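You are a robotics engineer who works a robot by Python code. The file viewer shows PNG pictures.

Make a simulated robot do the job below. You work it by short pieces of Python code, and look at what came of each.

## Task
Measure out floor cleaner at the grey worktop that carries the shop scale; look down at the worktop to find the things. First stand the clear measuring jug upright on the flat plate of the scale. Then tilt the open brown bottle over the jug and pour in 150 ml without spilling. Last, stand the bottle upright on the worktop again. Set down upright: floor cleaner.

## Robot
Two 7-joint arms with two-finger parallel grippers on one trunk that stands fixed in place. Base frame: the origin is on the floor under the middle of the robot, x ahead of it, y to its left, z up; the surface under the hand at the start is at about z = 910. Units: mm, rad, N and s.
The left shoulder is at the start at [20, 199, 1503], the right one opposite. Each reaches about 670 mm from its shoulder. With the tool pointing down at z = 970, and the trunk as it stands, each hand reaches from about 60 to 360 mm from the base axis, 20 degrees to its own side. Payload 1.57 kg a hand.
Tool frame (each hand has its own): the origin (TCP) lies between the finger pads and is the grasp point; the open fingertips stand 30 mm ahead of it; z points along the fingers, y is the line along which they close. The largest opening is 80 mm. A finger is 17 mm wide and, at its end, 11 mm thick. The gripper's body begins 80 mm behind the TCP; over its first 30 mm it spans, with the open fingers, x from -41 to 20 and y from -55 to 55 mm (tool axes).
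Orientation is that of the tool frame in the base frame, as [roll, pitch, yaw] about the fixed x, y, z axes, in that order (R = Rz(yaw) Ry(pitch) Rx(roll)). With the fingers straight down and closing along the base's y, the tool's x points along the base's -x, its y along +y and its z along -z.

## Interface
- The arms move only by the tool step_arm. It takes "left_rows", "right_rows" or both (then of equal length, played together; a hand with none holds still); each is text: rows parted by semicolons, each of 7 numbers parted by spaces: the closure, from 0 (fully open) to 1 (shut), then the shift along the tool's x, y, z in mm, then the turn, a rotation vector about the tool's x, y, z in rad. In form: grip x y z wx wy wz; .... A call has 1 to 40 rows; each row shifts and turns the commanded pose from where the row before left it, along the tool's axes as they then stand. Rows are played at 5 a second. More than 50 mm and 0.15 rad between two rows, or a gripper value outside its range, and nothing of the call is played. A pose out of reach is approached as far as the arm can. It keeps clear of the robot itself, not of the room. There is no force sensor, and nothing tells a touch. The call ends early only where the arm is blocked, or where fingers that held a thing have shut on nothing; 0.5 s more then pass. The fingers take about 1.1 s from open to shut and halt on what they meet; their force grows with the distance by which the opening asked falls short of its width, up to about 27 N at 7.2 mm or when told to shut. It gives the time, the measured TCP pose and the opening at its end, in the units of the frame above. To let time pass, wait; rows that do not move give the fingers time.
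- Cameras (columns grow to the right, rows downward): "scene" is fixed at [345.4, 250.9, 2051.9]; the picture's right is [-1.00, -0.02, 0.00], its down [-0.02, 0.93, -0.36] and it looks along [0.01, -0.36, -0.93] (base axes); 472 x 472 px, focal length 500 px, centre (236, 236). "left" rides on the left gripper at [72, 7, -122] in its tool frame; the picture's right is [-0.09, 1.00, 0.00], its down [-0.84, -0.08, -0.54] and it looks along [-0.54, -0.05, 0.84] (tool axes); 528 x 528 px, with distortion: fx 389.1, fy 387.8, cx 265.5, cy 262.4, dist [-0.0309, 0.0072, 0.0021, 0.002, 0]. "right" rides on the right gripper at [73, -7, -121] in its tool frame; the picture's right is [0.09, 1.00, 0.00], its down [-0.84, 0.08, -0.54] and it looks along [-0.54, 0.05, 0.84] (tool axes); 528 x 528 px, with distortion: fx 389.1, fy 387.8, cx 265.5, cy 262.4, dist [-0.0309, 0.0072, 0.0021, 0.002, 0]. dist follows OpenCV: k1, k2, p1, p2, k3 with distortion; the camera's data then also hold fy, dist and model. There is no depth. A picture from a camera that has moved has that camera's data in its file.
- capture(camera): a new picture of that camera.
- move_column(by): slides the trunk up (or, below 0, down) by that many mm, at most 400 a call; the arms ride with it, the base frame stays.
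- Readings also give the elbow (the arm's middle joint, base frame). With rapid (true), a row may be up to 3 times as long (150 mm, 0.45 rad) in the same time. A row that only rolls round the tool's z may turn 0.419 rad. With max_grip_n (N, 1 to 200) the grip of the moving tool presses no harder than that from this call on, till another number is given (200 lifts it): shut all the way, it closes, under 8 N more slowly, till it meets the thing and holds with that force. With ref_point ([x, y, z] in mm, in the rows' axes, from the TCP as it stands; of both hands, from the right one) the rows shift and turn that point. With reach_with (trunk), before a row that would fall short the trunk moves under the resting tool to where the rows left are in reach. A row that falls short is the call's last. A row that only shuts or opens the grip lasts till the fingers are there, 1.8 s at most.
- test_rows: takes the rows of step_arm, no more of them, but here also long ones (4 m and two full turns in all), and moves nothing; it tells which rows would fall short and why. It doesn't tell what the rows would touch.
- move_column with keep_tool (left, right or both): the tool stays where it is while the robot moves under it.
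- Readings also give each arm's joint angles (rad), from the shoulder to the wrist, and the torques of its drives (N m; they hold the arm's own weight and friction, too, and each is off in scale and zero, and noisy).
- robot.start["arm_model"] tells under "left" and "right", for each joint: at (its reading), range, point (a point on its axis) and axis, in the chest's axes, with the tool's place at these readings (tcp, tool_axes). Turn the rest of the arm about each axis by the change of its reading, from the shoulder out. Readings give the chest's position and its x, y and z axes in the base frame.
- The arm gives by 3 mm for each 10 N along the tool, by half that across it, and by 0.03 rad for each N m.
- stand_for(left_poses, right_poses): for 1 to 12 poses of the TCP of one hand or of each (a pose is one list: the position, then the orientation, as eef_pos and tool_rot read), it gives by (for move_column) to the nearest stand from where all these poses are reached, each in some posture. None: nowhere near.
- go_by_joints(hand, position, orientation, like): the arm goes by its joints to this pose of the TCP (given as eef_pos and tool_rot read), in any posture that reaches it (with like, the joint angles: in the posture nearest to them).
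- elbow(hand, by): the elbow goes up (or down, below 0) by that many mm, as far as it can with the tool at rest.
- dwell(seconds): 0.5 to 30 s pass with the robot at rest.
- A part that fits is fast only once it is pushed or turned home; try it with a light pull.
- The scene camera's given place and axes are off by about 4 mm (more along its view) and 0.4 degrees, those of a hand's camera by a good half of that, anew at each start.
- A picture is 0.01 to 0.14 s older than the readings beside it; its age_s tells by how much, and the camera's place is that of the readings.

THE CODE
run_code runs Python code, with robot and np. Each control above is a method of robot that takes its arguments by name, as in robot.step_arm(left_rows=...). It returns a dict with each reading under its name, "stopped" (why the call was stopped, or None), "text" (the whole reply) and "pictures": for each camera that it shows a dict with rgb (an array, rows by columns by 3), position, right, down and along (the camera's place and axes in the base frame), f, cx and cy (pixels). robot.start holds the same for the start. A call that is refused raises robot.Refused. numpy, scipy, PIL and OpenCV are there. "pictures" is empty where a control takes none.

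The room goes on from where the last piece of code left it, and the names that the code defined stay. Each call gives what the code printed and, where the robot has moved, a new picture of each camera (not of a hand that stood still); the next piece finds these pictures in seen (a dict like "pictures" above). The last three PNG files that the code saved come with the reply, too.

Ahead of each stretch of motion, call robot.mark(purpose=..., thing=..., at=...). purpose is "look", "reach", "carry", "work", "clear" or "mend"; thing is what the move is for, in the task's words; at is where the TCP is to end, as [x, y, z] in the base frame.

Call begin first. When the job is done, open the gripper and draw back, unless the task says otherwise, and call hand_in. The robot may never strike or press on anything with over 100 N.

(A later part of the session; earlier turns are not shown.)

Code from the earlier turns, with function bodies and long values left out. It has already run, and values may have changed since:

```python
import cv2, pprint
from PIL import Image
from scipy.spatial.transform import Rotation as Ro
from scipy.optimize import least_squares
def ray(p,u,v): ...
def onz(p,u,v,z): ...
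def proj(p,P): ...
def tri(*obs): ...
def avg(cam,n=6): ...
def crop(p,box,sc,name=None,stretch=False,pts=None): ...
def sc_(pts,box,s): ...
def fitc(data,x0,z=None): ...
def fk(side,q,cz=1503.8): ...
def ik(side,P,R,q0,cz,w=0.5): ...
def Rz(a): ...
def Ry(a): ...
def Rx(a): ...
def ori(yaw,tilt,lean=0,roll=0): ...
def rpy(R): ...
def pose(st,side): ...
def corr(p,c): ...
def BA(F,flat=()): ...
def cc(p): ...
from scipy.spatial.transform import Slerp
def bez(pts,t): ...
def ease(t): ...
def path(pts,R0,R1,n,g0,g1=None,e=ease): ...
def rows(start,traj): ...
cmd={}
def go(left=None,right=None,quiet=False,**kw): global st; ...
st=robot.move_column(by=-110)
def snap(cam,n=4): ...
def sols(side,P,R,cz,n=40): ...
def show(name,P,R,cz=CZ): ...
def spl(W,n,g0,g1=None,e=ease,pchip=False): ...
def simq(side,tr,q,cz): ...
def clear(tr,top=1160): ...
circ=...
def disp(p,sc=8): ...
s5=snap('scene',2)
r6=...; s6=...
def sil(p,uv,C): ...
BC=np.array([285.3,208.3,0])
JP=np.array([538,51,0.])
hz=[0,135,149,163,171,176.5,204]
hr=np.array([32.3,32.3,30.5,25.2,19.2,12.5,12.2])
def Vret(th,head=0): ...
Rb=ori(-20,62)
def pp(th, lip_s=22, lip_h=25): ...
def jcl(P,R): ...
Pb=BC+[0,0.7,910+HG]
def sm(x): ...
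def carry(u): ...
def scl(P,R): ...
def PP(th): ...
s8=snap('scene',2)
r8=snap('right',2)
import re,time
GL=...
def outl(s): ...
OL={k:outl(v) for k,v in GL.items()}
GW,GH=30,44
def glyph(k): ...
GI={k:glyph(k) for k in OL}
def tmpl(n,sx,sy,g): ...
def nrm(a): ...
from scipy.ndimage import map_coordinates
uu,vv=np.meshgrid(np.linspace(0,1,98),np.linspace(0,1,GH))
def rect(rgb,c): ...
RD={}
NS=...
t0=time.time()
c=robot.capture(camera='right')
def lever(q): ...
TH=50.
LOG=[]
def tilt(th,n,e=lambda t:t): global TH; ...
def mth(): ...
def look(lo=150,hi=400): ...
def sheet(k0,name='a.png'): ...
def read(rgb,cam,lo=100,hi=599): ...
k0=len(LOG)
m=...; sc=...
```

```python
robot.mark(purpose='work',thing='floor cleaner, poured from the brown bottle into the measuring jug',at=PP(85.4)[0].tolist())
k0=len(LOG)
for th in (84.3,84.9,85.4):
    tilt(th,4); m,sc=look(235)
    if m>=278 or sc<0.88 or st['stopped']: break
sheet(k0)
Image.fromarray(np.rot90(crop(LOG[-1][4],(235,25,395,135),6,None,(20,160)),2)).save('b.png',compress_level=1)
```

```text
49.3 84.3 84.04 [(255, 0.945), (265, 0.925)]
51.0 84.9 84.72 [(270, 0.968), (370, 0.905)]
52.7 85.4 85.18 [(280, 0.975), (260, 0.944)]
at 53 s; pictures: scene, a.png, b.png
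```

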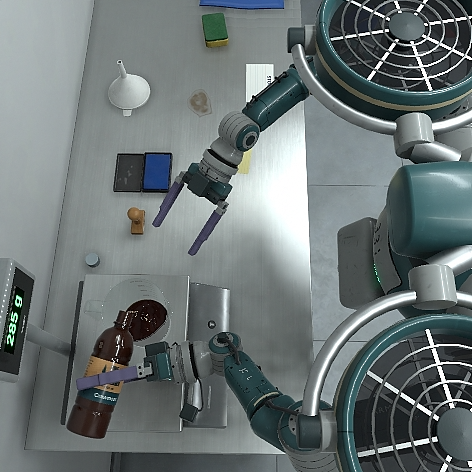

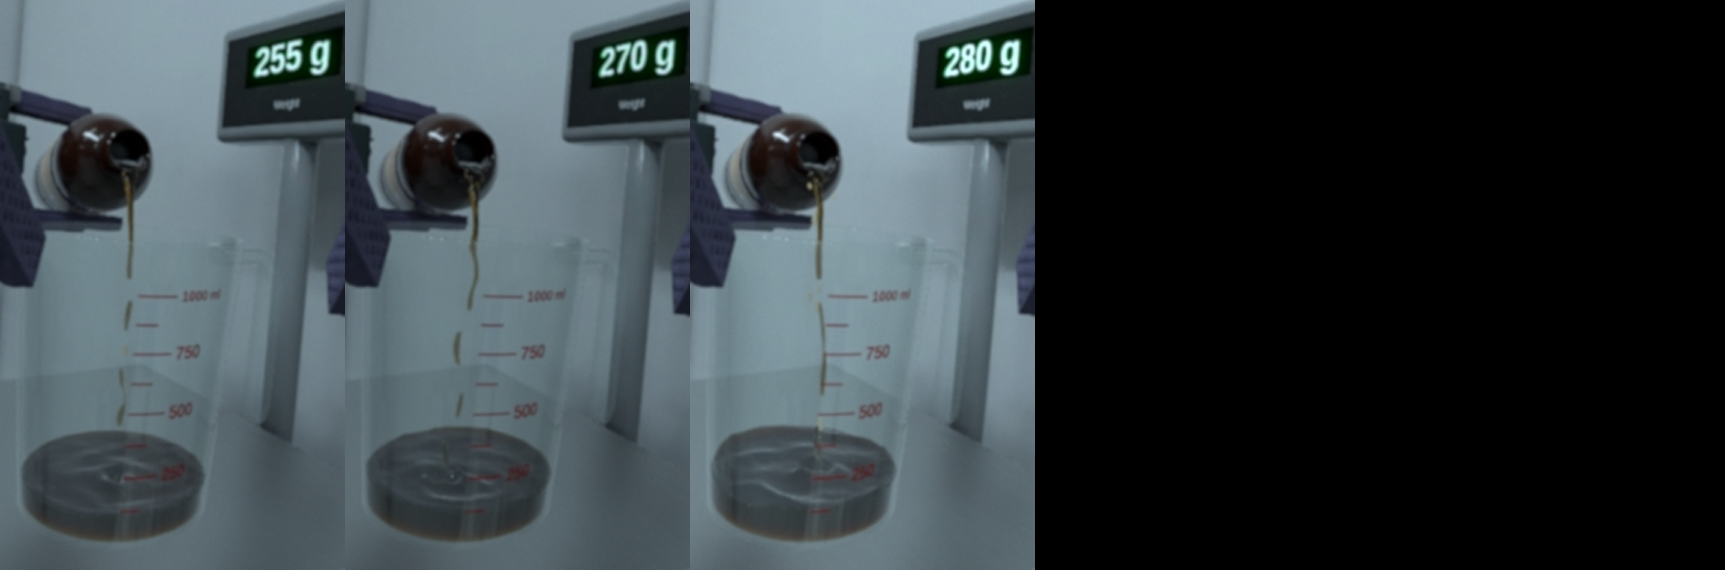

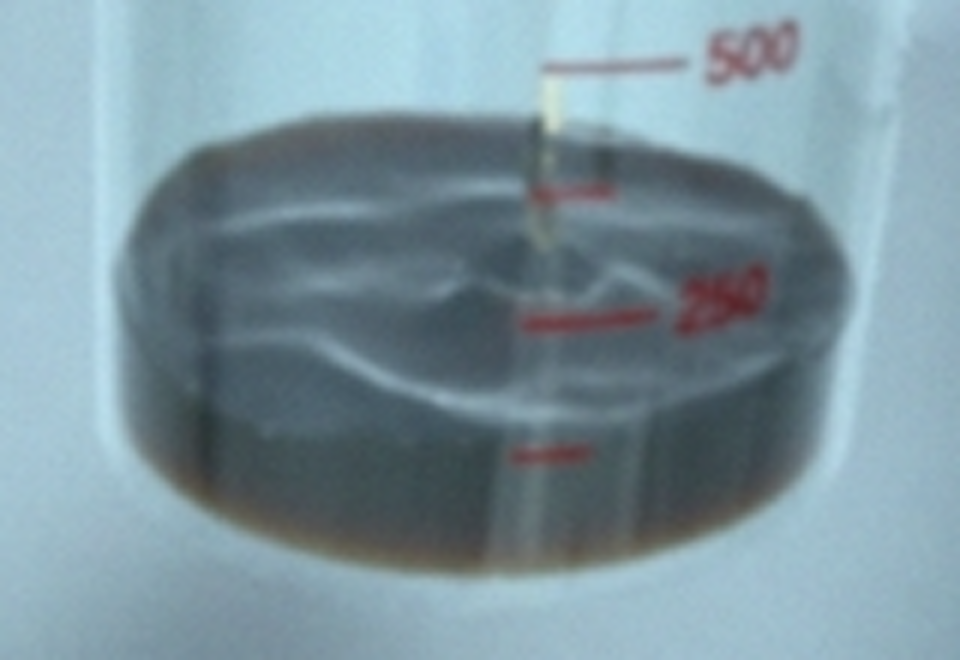

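```python
robot.mark(purpose='work',thing='floor cleaner, poured from the brown bottle into the measuring jug',at=PP(72)[0].tolist())
k0=len(LOG)
m,sc=look(280)
if m<=290:
    tilt(85.8,2); m,sc=look(280)
for i in range(18):
    if m>=305 or sc<0.88: break
    m,sc=look(280)
tilt(72,6,lambda t:0.6*t+0.4*sm(t))
for i in range(4): look(280)
sheet(max(k0,len(LOG)-10))
r9=snap('right',4); print(read(r9['rgb'],'right'))
Image.fromarray(np.rot90(crop(r9,(235,25,395,135),6,None,(20,160)),2)).save('b.png',compress_level=1)
```

```text
52.7 85.4 85.18 [(290, 0.972), (280, 0.954)]
55.3 85.8 85.68 [(295, 0.955), (285, 0.934)]
55.3 85.8 85.68 [(300, 0.954), (380, 0.926)]
55.3 85.8 85.68 [(300, 0.955), (380, 0.927)]
55.3 85.8 85.68 [(300, 0.955), (380, 0.927)]
55.3 85.8 85.68 [(305, 0.938), (385, 0.906)]
59.4 72 71.79 [(305, 0.939), (385, 0.906)]
59.4 72 71.79 [(305, 0.939), (385, 0.907)]
59.4 72 71.79 [(305, 0.939), (385, 0.906)]
59.4 72 71.79 [(305, 0.938), (385, 0.906)]
[(305, 0.939), (205, 0.918)]
at 59 s; pictures: scene, left, a.png, b.png
```

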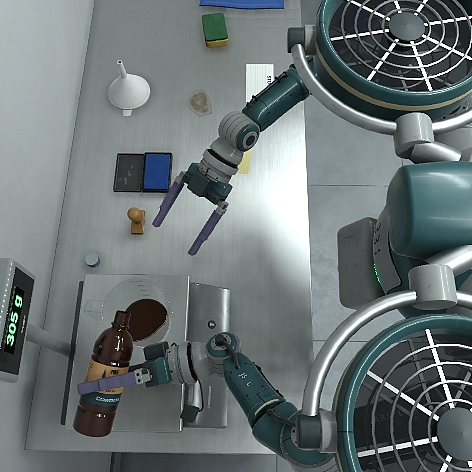

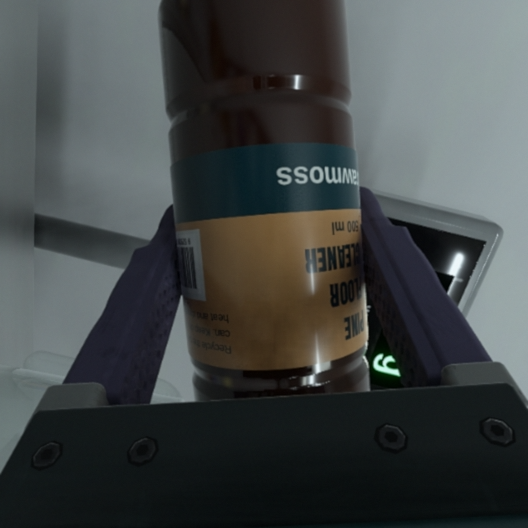

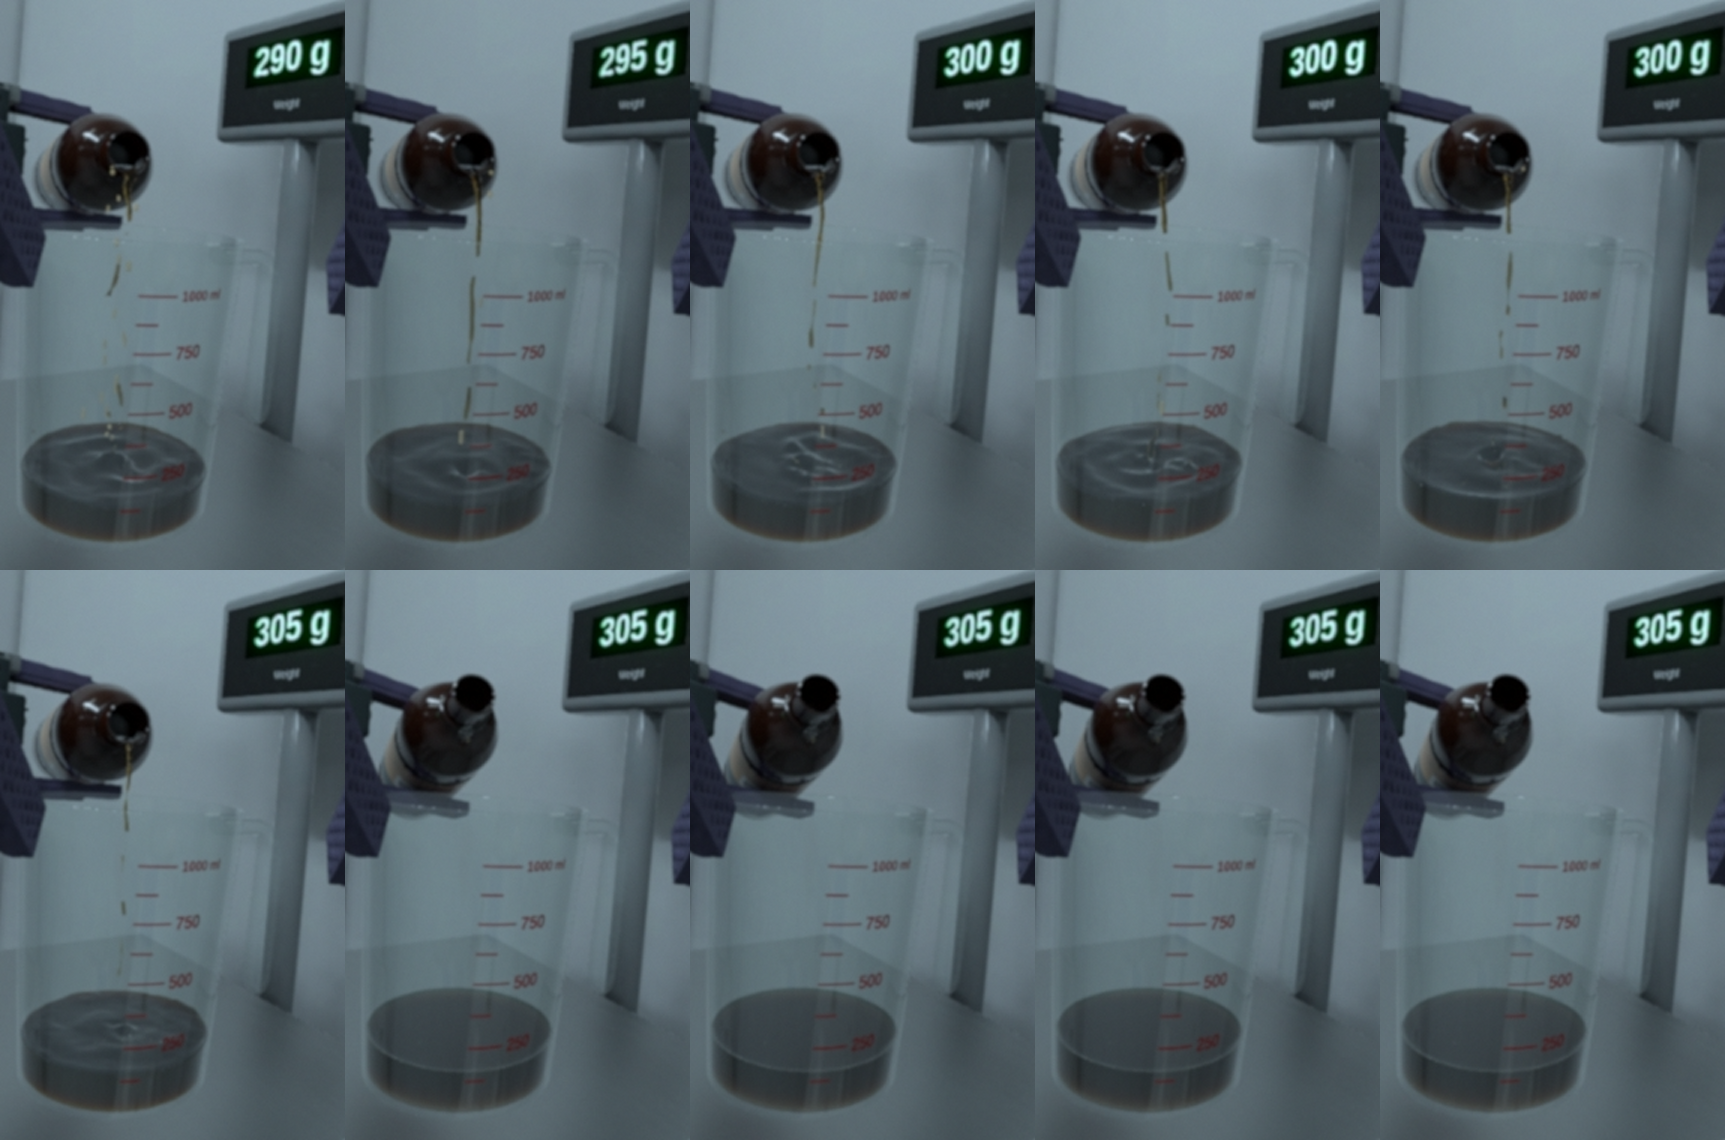

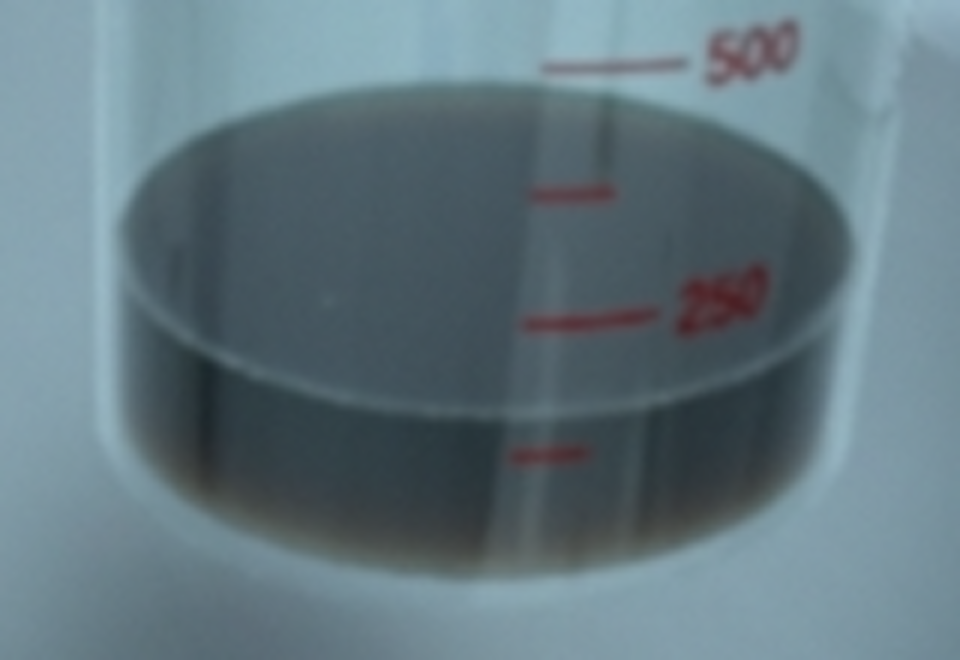

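```python
st=robot.dwell(seconds=1.0)
r9=snap('right',10); s9=snap('scene',6); print(read(r9['rgb'],'right'))
p=cc(r9)
def uv(x,y): return 395-x/6,135-y/6
top=[uv(*a) for a in [(122,240),(160,172),(230,125),(350,90),(480,82),(610,95),(740,133),(820,185),(853,245),(825,310),(750,365),(640,406),(540,417),(420,413),(300,391),(200,350),(140,295)]]
botl=[uv(*a) for a in [(150,472),(220,521),(320,558),(420,575),(500,579),(600,570),(700,542),(780,493)]]
def hitwall(u,v,off):
    d=ray(p,u,v); ts=np.arange(200,380,.02); X=p['position']+ts[:,None]*d
    e=np.linalg.norm(X[:,:2]-JP[:2],axis=1)-np.interp(X[:,2],[1014,1159],[48.6,58.8])-off; return X[np.argmax(e<0)]
for n,a in ((125,(550,456)),(250,(560,324)),(375,(570,194)),(500,(580,68))): print(n,hitwall(*uv(*a),0.3))
def f(x): return [np.linalg.norm(onz(p,*a,x[2])[:2]-x[:2])-x[3] for a in top]+[np.linalg.norm(onz(p,*a,x[4])[:2]-x[:2])-(x[3]-0.07*(x[2]-x[4])) for a in botl]+list((x[:2]-JP[:2])*.5)
x=least_squares(f,[538,51,1038,48,1017]).x; h=x[2]-x[4]; print(x,'depth',h,'ml',np.pi*(x[3]-0.035*h)**2*h/1000,np.round(f(x),1))
col=r9['rgb'][30:110,300:306].mean(1); print(np.c_[np.arange(30,110)+.5,col].round(1)[5:55].tolist())
Image.fromarray(np.rot90(crop(r9,(235,25,395,135),6,None,(30,140)),2)).save('a.png')
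crop(s9,(50,260,210,445),6,'b.png',(60,230))
Image.fromarray(np.rot90(crop(r9,(260,230,380,350),8,None,(0,120)),2)).save('c.png')
```

```text
[(305, 0.938), (205, 0.917)]
125 [ 521.745    3.33  1034.836]
250 [ 521.11     2.355 1051.093]
375 [ 520.497    1.38  1066.859]
500 [ 519.957    0.455 1081.896]
[ 539.205   50.2   1039.371   49.086 1018.903] depth 20.46832085506901 ml 150.44595430088197 [-0.6 -1.2 -0.3  0.7  0.5  0.2  0.3  0.1 -0.1 -1.1 -0.9  0.6  0.6  0.5  0.5  0.4 -0.3  0.4 -0.  -0.2 -0.2  0.   0.2  0.2 -0.2  0.6 -0.4]
[[35.5, 98.1, 114.4, 120.4], [36.5, 98.7, 114.8, 120.9], [37.5, 98.3, 113.6, 119.1], [38.5, 93.1, 106.3, 110.5], [39.5, 82.9, 93.2, 95.1], [40.5, 76.7, 84.1, 84.2], [41.5, 74.6, 80.4, 79.2], [42.5, 71.7, 76.3, 74.9], [43.5, 68.7, 72.7, 71.7], [44.5, 66.4, 70.2, 69.9], [45.5, 64.8, 68.9, 69.2], [46.5, 63.3, 67.8, 68.6], [47.5, 61.9, 66.9, 68.1], [48.5, 60.8, 66.1, 67.9], [49.5, 60.1, 66.1, 68.2], [50.5, 59.6, 66.1, 68.5], [51.5, 59.0, 65.9, 68.6], [52.5, 58.5, 66.0, 68.6], [53.5, 58.2, 65.9, 68.7], [54.5, 58.4, 66.2, 69.1], [55.5, 59.0, 65.9, 69.0], [56.5, 61.6, 64.8, 67.9], [57.5, 65.6, 61.2, 64.0], [58.5, 66.4, 54.0, 56.7], [59.5, 66.6, 53.3, 56.0], [60.5, 66.4, 60.4, 63.3], [61.5, 62.5, 65.1, 68.2], [62.5, 59.1, 66.4, 69.6], [63.5, 58.2, 67.3, 70.4], [64.5, 60.8, 70.5, 73.7], [65.5, 67.4, 77.7, 80.9], [66.5, 72.1, 82.5, 86.1], [67.5, 70.3, 80.5, 84.5], [68.5, 67.2, 77.1, 81.6], [69.5, 66.1, 75.8, 80.3], [70.5, 65.4, 74.9, 79.6], [71.5, 65.3, 74.7, 79.3], [72.5, 65.4, 74.9, 79.3], [73.5, 65.6, 75.0, 79.3], [74.5, 65.6, 75.0, 79.3], [75.5, 65.7, 75.0, 79.6], [76.5, 66.0, 75.2, 79.8], [77.5, 67.3, 75.3, 79.9], [78.5, 70.8, 74.0, 78.2], [79.5, 73.7, 67.7, 71.7], [80.5, 71.0, 56.6, 60.2], [81.5, 72.1, 58.4, 62.0], [82.5, 74.3, 69.7, 73.4], [83.5, 71.1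, 75.3, 79.4], [84.5, 68.3, 76.7, 81.1]]
at 60 s; pictures: scene, a.png, b.png, c.png
```

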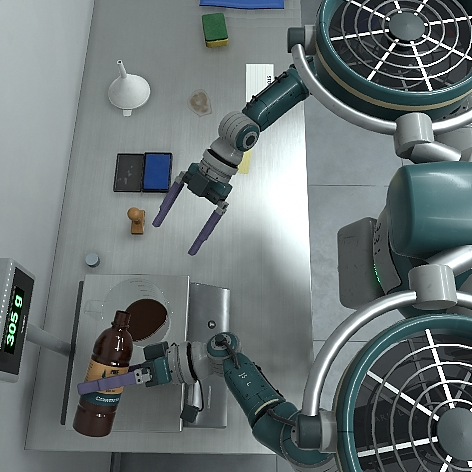

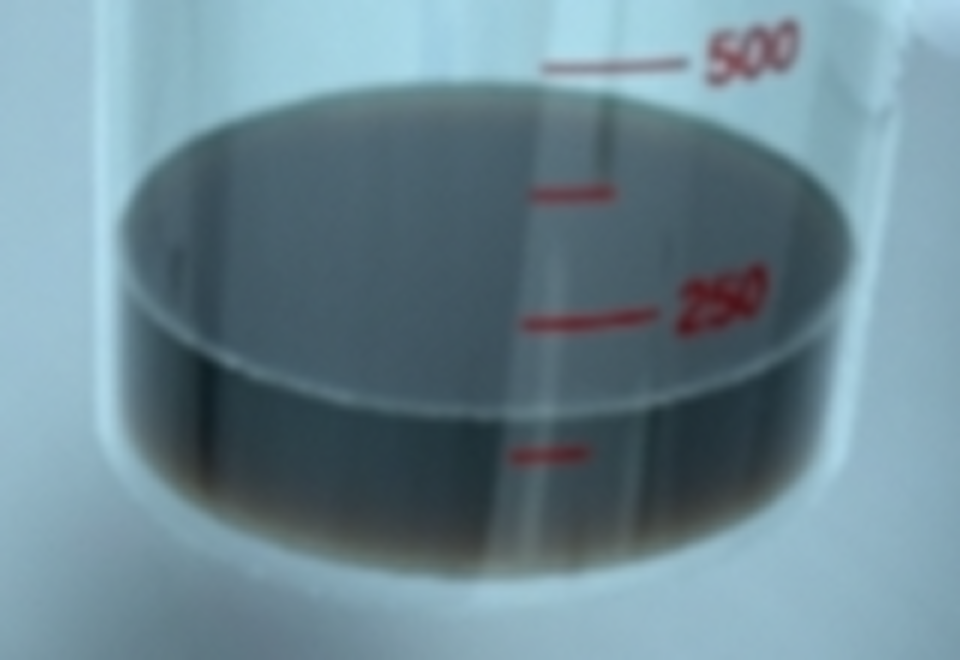

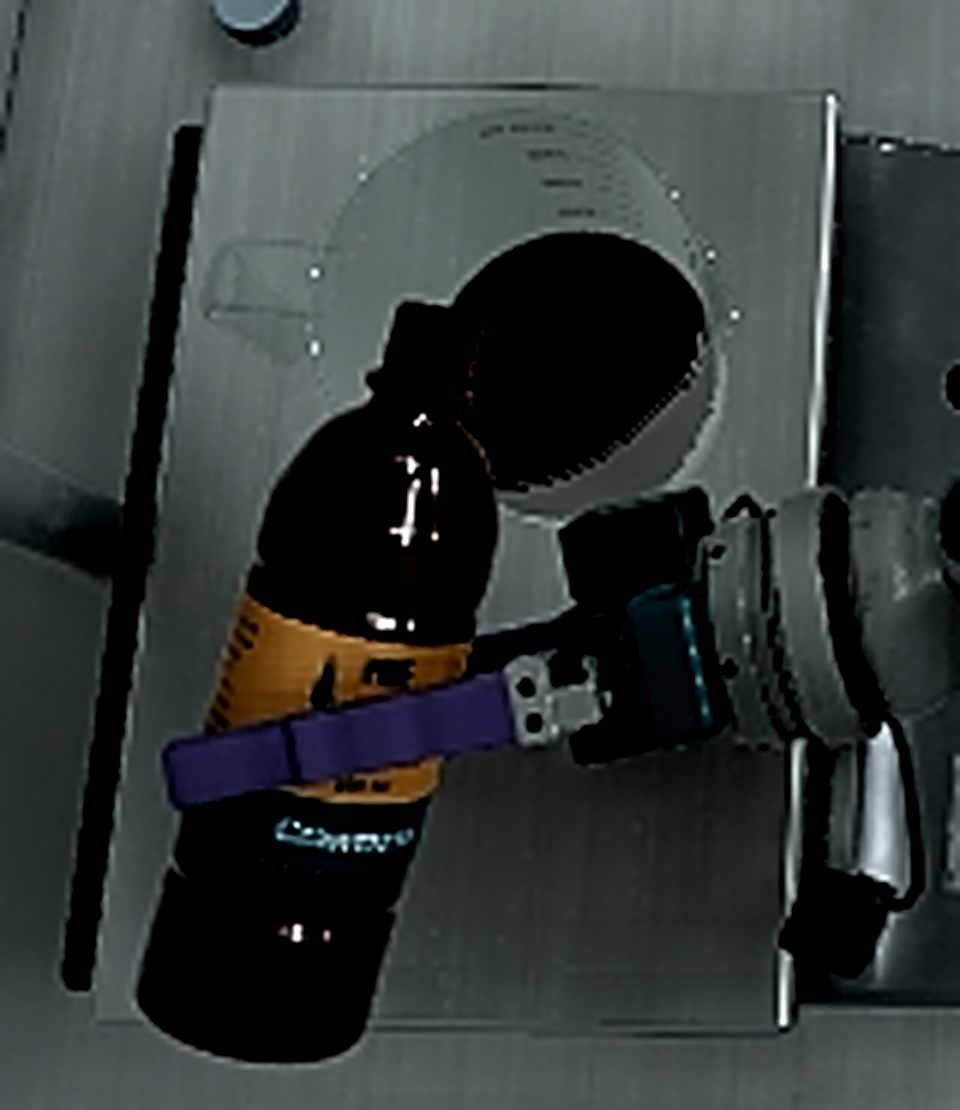

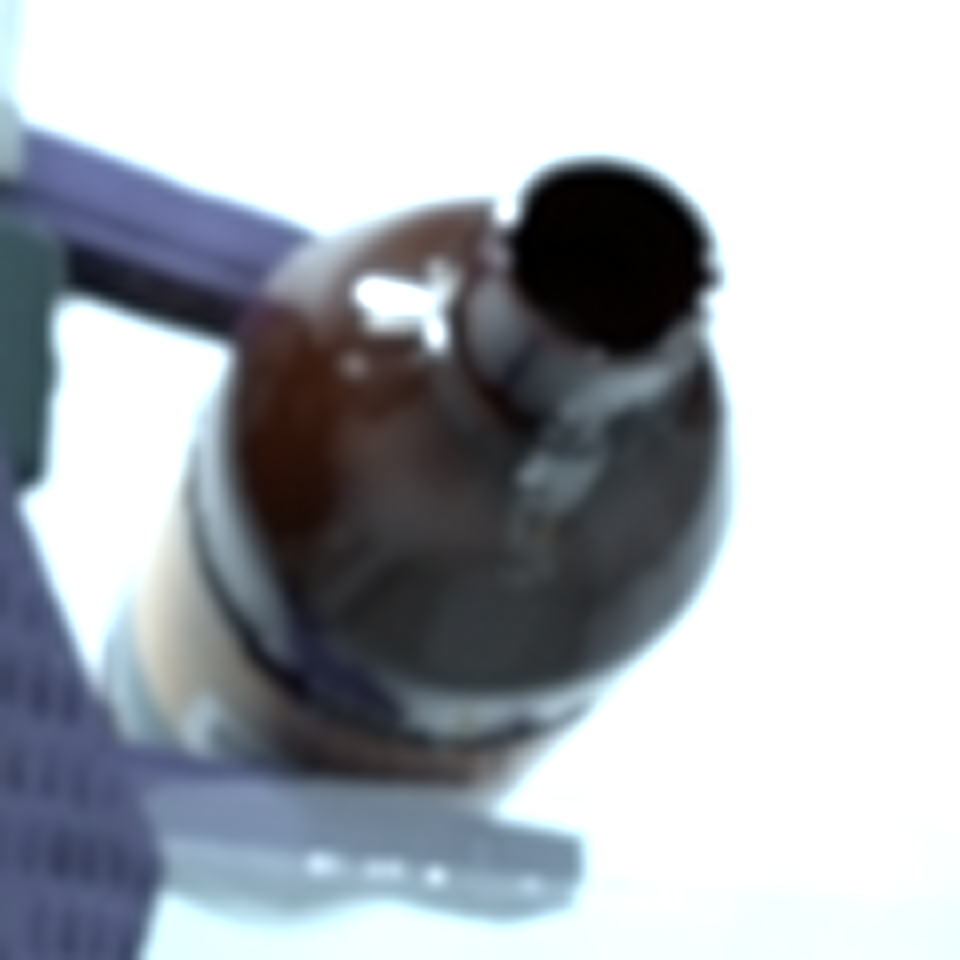

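```python
dense=[(*PP(th),1) for th in np.linspace(72,50,23)]+[carry(u) for u in np.linspace(1,0,301)[1:]]
ds=[np.hypot(np.linalg.norm(a[0]-b[0]),170*Ro.from_matrix(a[1].T@b[1]).magnitude()) for a,b in zip(dense,dense[1:])]
sv=np.r_[0,np.cumsum(ds)]; sv/=sv[-1]
SL=Slerp(sv,Ro.from_matrix([d[1] for d in dense])); PS=np.array([d[0] for d in dense])
n=32; v=np.minimum(np.minimum((np.arange(n)+1)/4,1),((n-np.arange(n))/10)**1.1); ss=np.clip(np.cumsum(v)/v.sum(),0,1)
t7=[(np.array([np.interp(s,sv,PS[:,k]) for k in range(3)]),SL(s).as_matrix(),1) for s in ss]
t7[-1]=(Pb-[0,0,0.7],Rb,1)
print([scl(P,R) for P,R,g in t7],min(min(jcl(P,R)[:2]) for P,R,g in t7))
t=robot.test_rows(left_rows=rows(cmd['left'],t7))['text']; print(t)
if t.startswith('every'):
    robot.mark(purpose='carry',thing='open brown bottle',at=Pb.tolist())
    go(left=t7); print(st['left_joint torques'])
    l10=snap('left',3)
    crop(l10,(0,0,528,420),2,'a.png',True,proj(cc(l10),np.vstack([circ(BC,np.interp(z,hz,hr),910+z) for z in (50,85,120,149,163)])))
```

```text
[108, 103, 96, 88, 82, 77, 74, 70, 67, 64, 60, 57, 53, 49, 45, 41, 47, 49, 49, 49, 46, 42, 75, 61, 48, 36, 25, 17, 10, 5, 2, -1] 8
every row is in reach
left t 67.1 at [284.6 208.8 995.7] err [-0.7 -0.2  1.4] [-0.159  0.003  0.145] open 62.4 q [0.583, 1.075, -1.941, 1.838, -1.168, -0.913, 2.295] chest 1392.0
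[2.56, 3.73, 2.0, 1.49, -0.56, -0.59, 0.03]
at 67 s; pictures: scene, left, a.png
```

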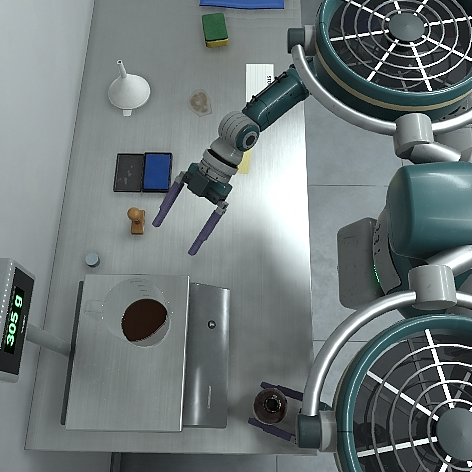

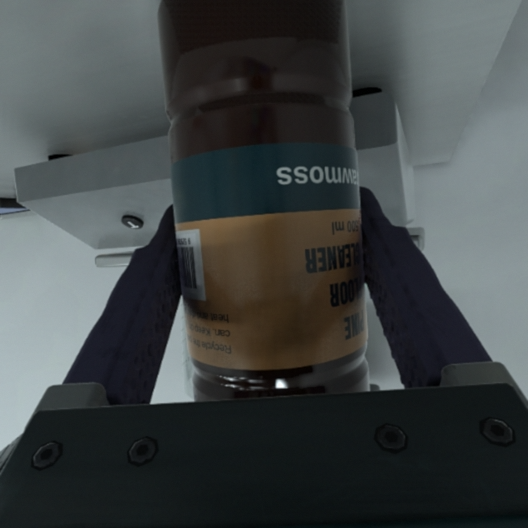

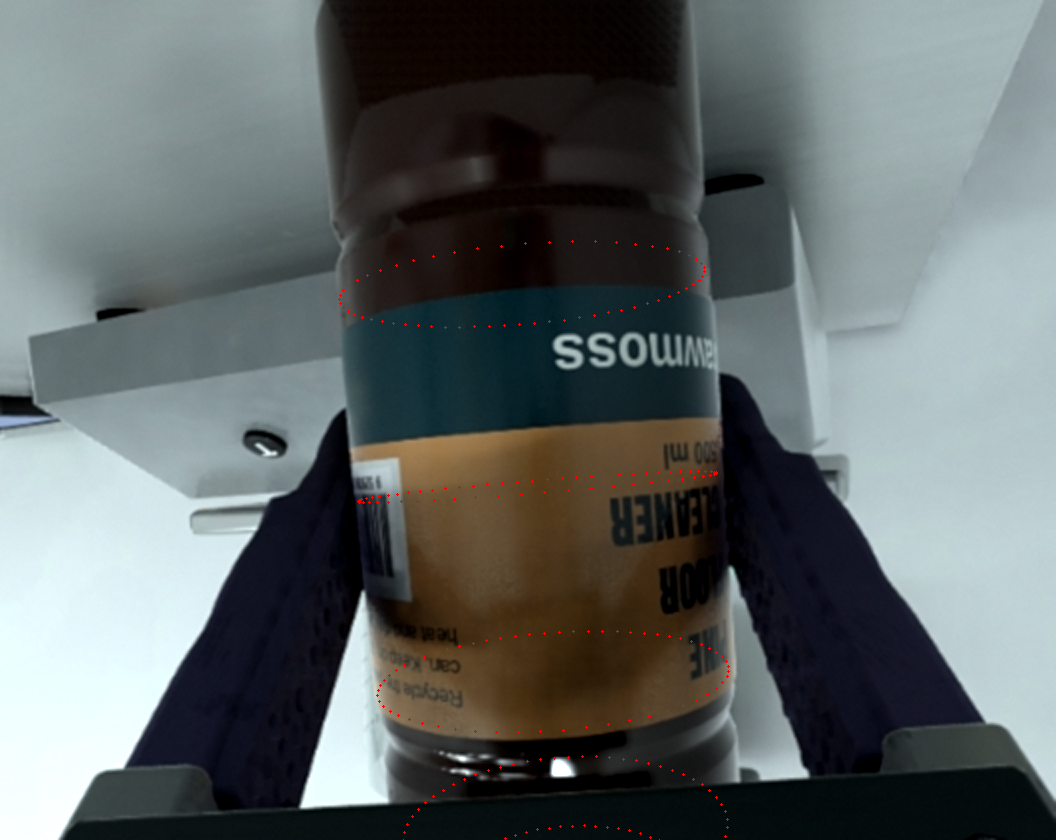

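```python
P0=cmd['left'][0]; Pe=Pb-Rb[:,2]*135
t8=[(P0,Rb,0)]+path([P0,Pe],Rb,Rb,9,0)
t=robot.test_rows(left_rows=rows(cmd['left'],t8))['text']; print(t)
if t.startswith('every'):
    robot.mark(purpose='clear',thing='open brown bottle',at=Pe.tolist())
    go(left=t8)
    s11=snap('scene',6); r11=snap('right',4); print(read(r11['rgb'],'right'))
    Image.fromarray(np.vstack([crop(s11,(0,255,320,460),4),crop(s6,(0,255,320,460),4)])).save('a.png')
    Image.fromarray(np.rot90(crop(r11,(60,0,528,420),2,None,True),2)).save('b.png')
```

```text
every row is in reach
left t 70.0 at [ 172.8  249.6 1058.8] err [-0.491 -0.168  0.421] [-0.134 -0.006 -0.32 ] open 79.3 q [0.382, 1.463, -2.066, 2.164, -1.531, -1.098, 2.349] chest 1392.0
[(305, 0.946), (205, 0.925)]
at 70 s; pictures: scene, left, a.png, b.png
```

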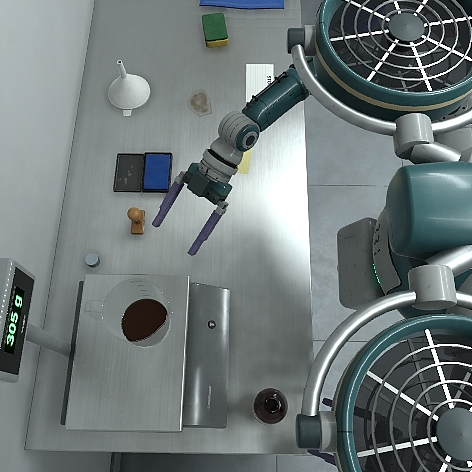

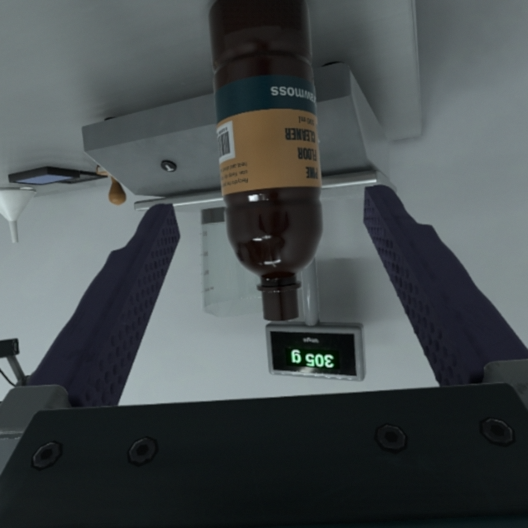

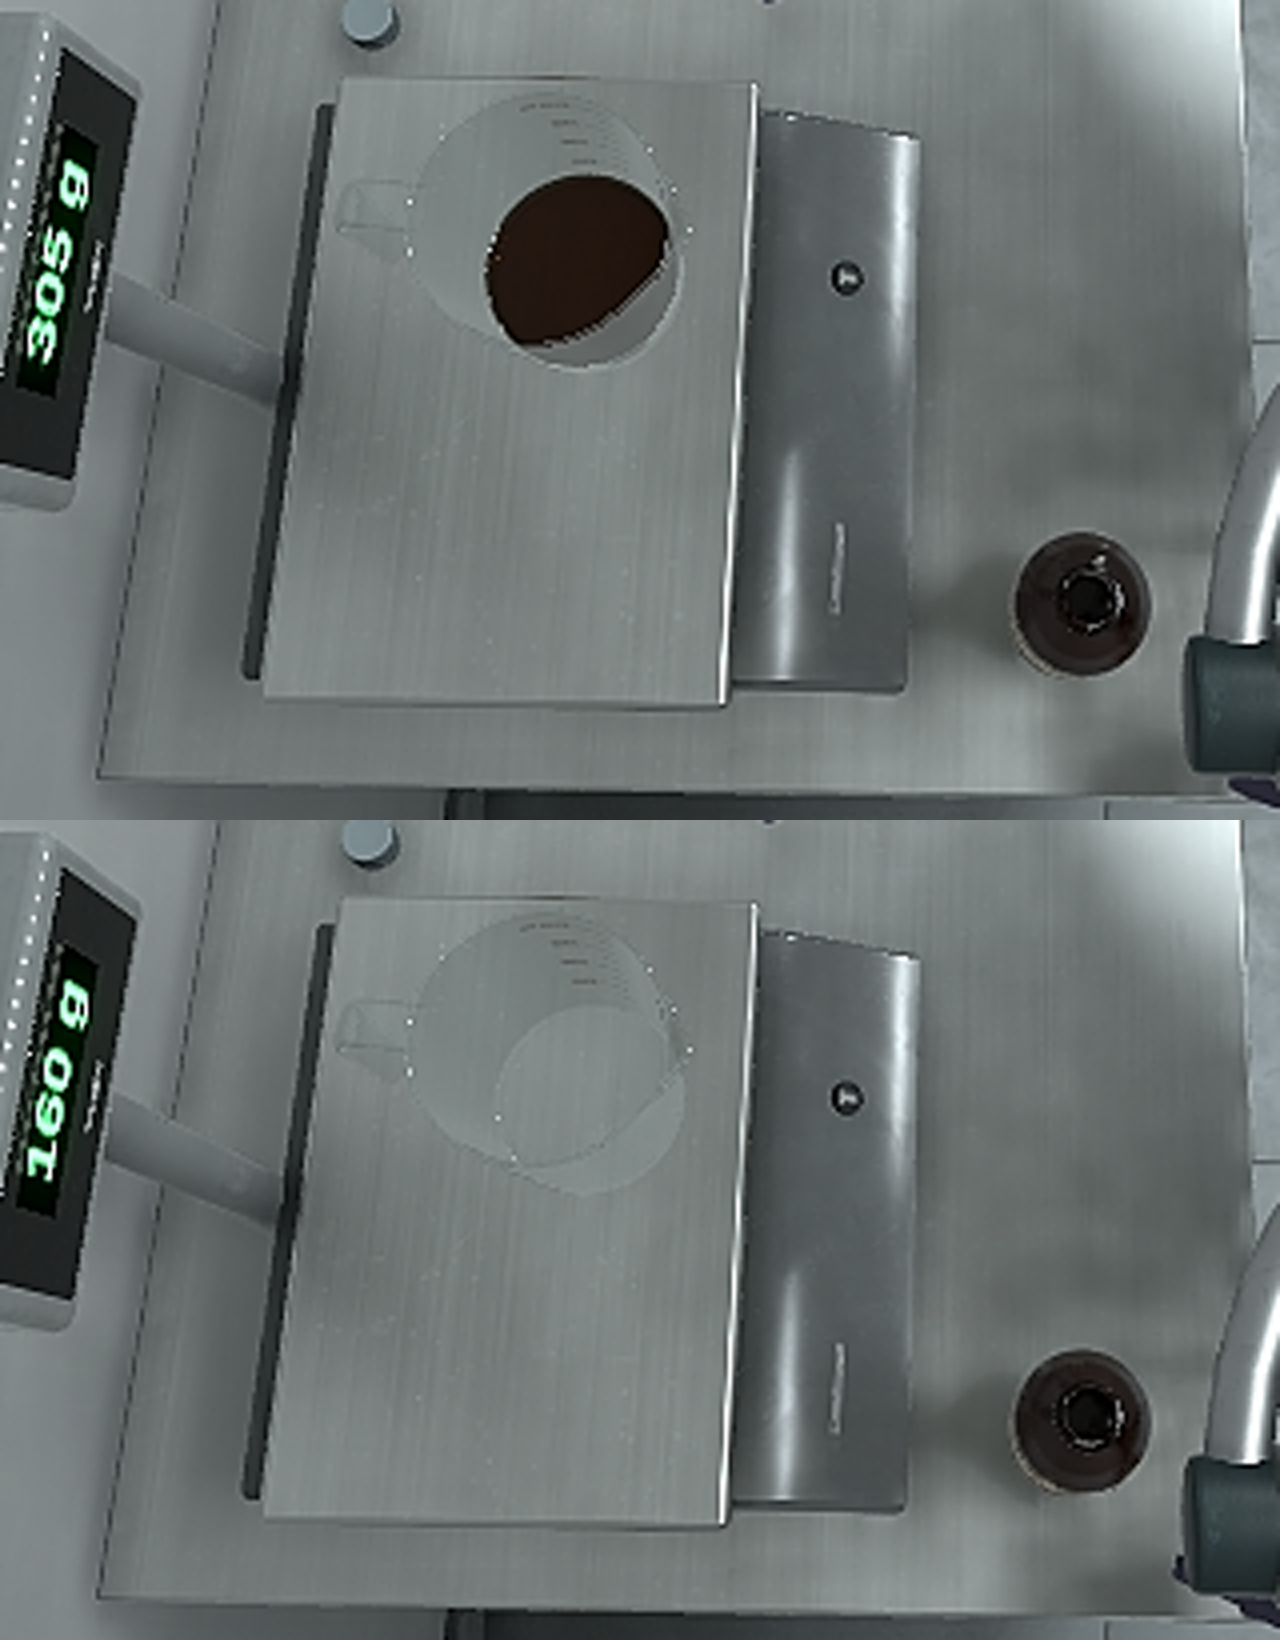

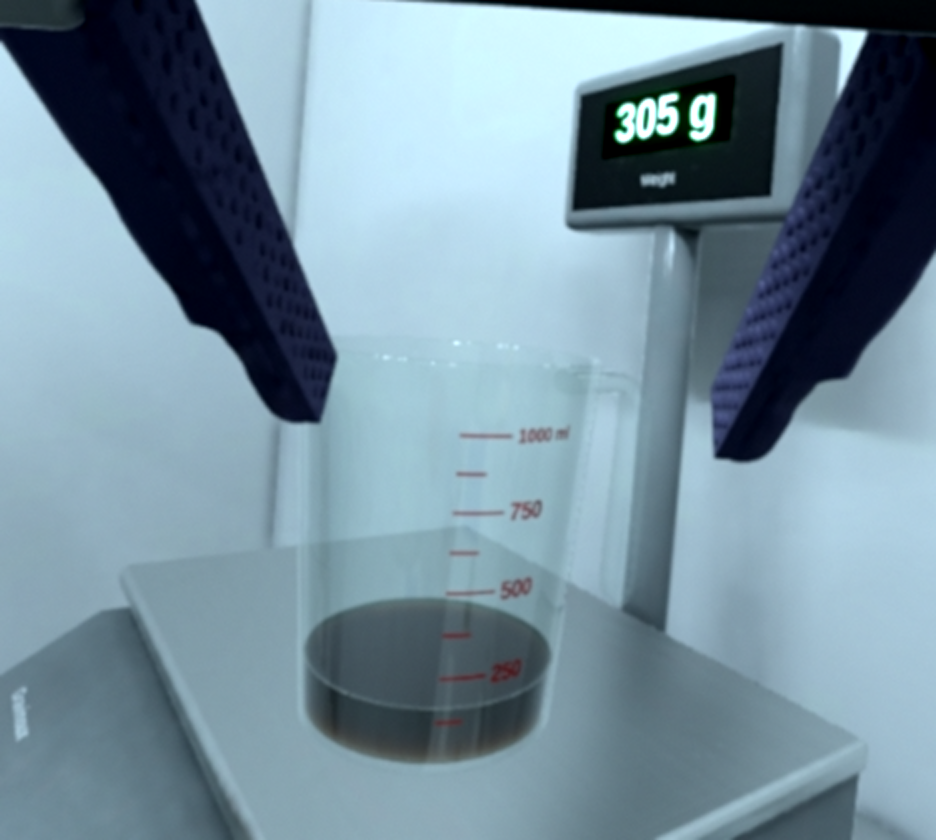

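Request:
hand_in()

```text
Handed in.
```

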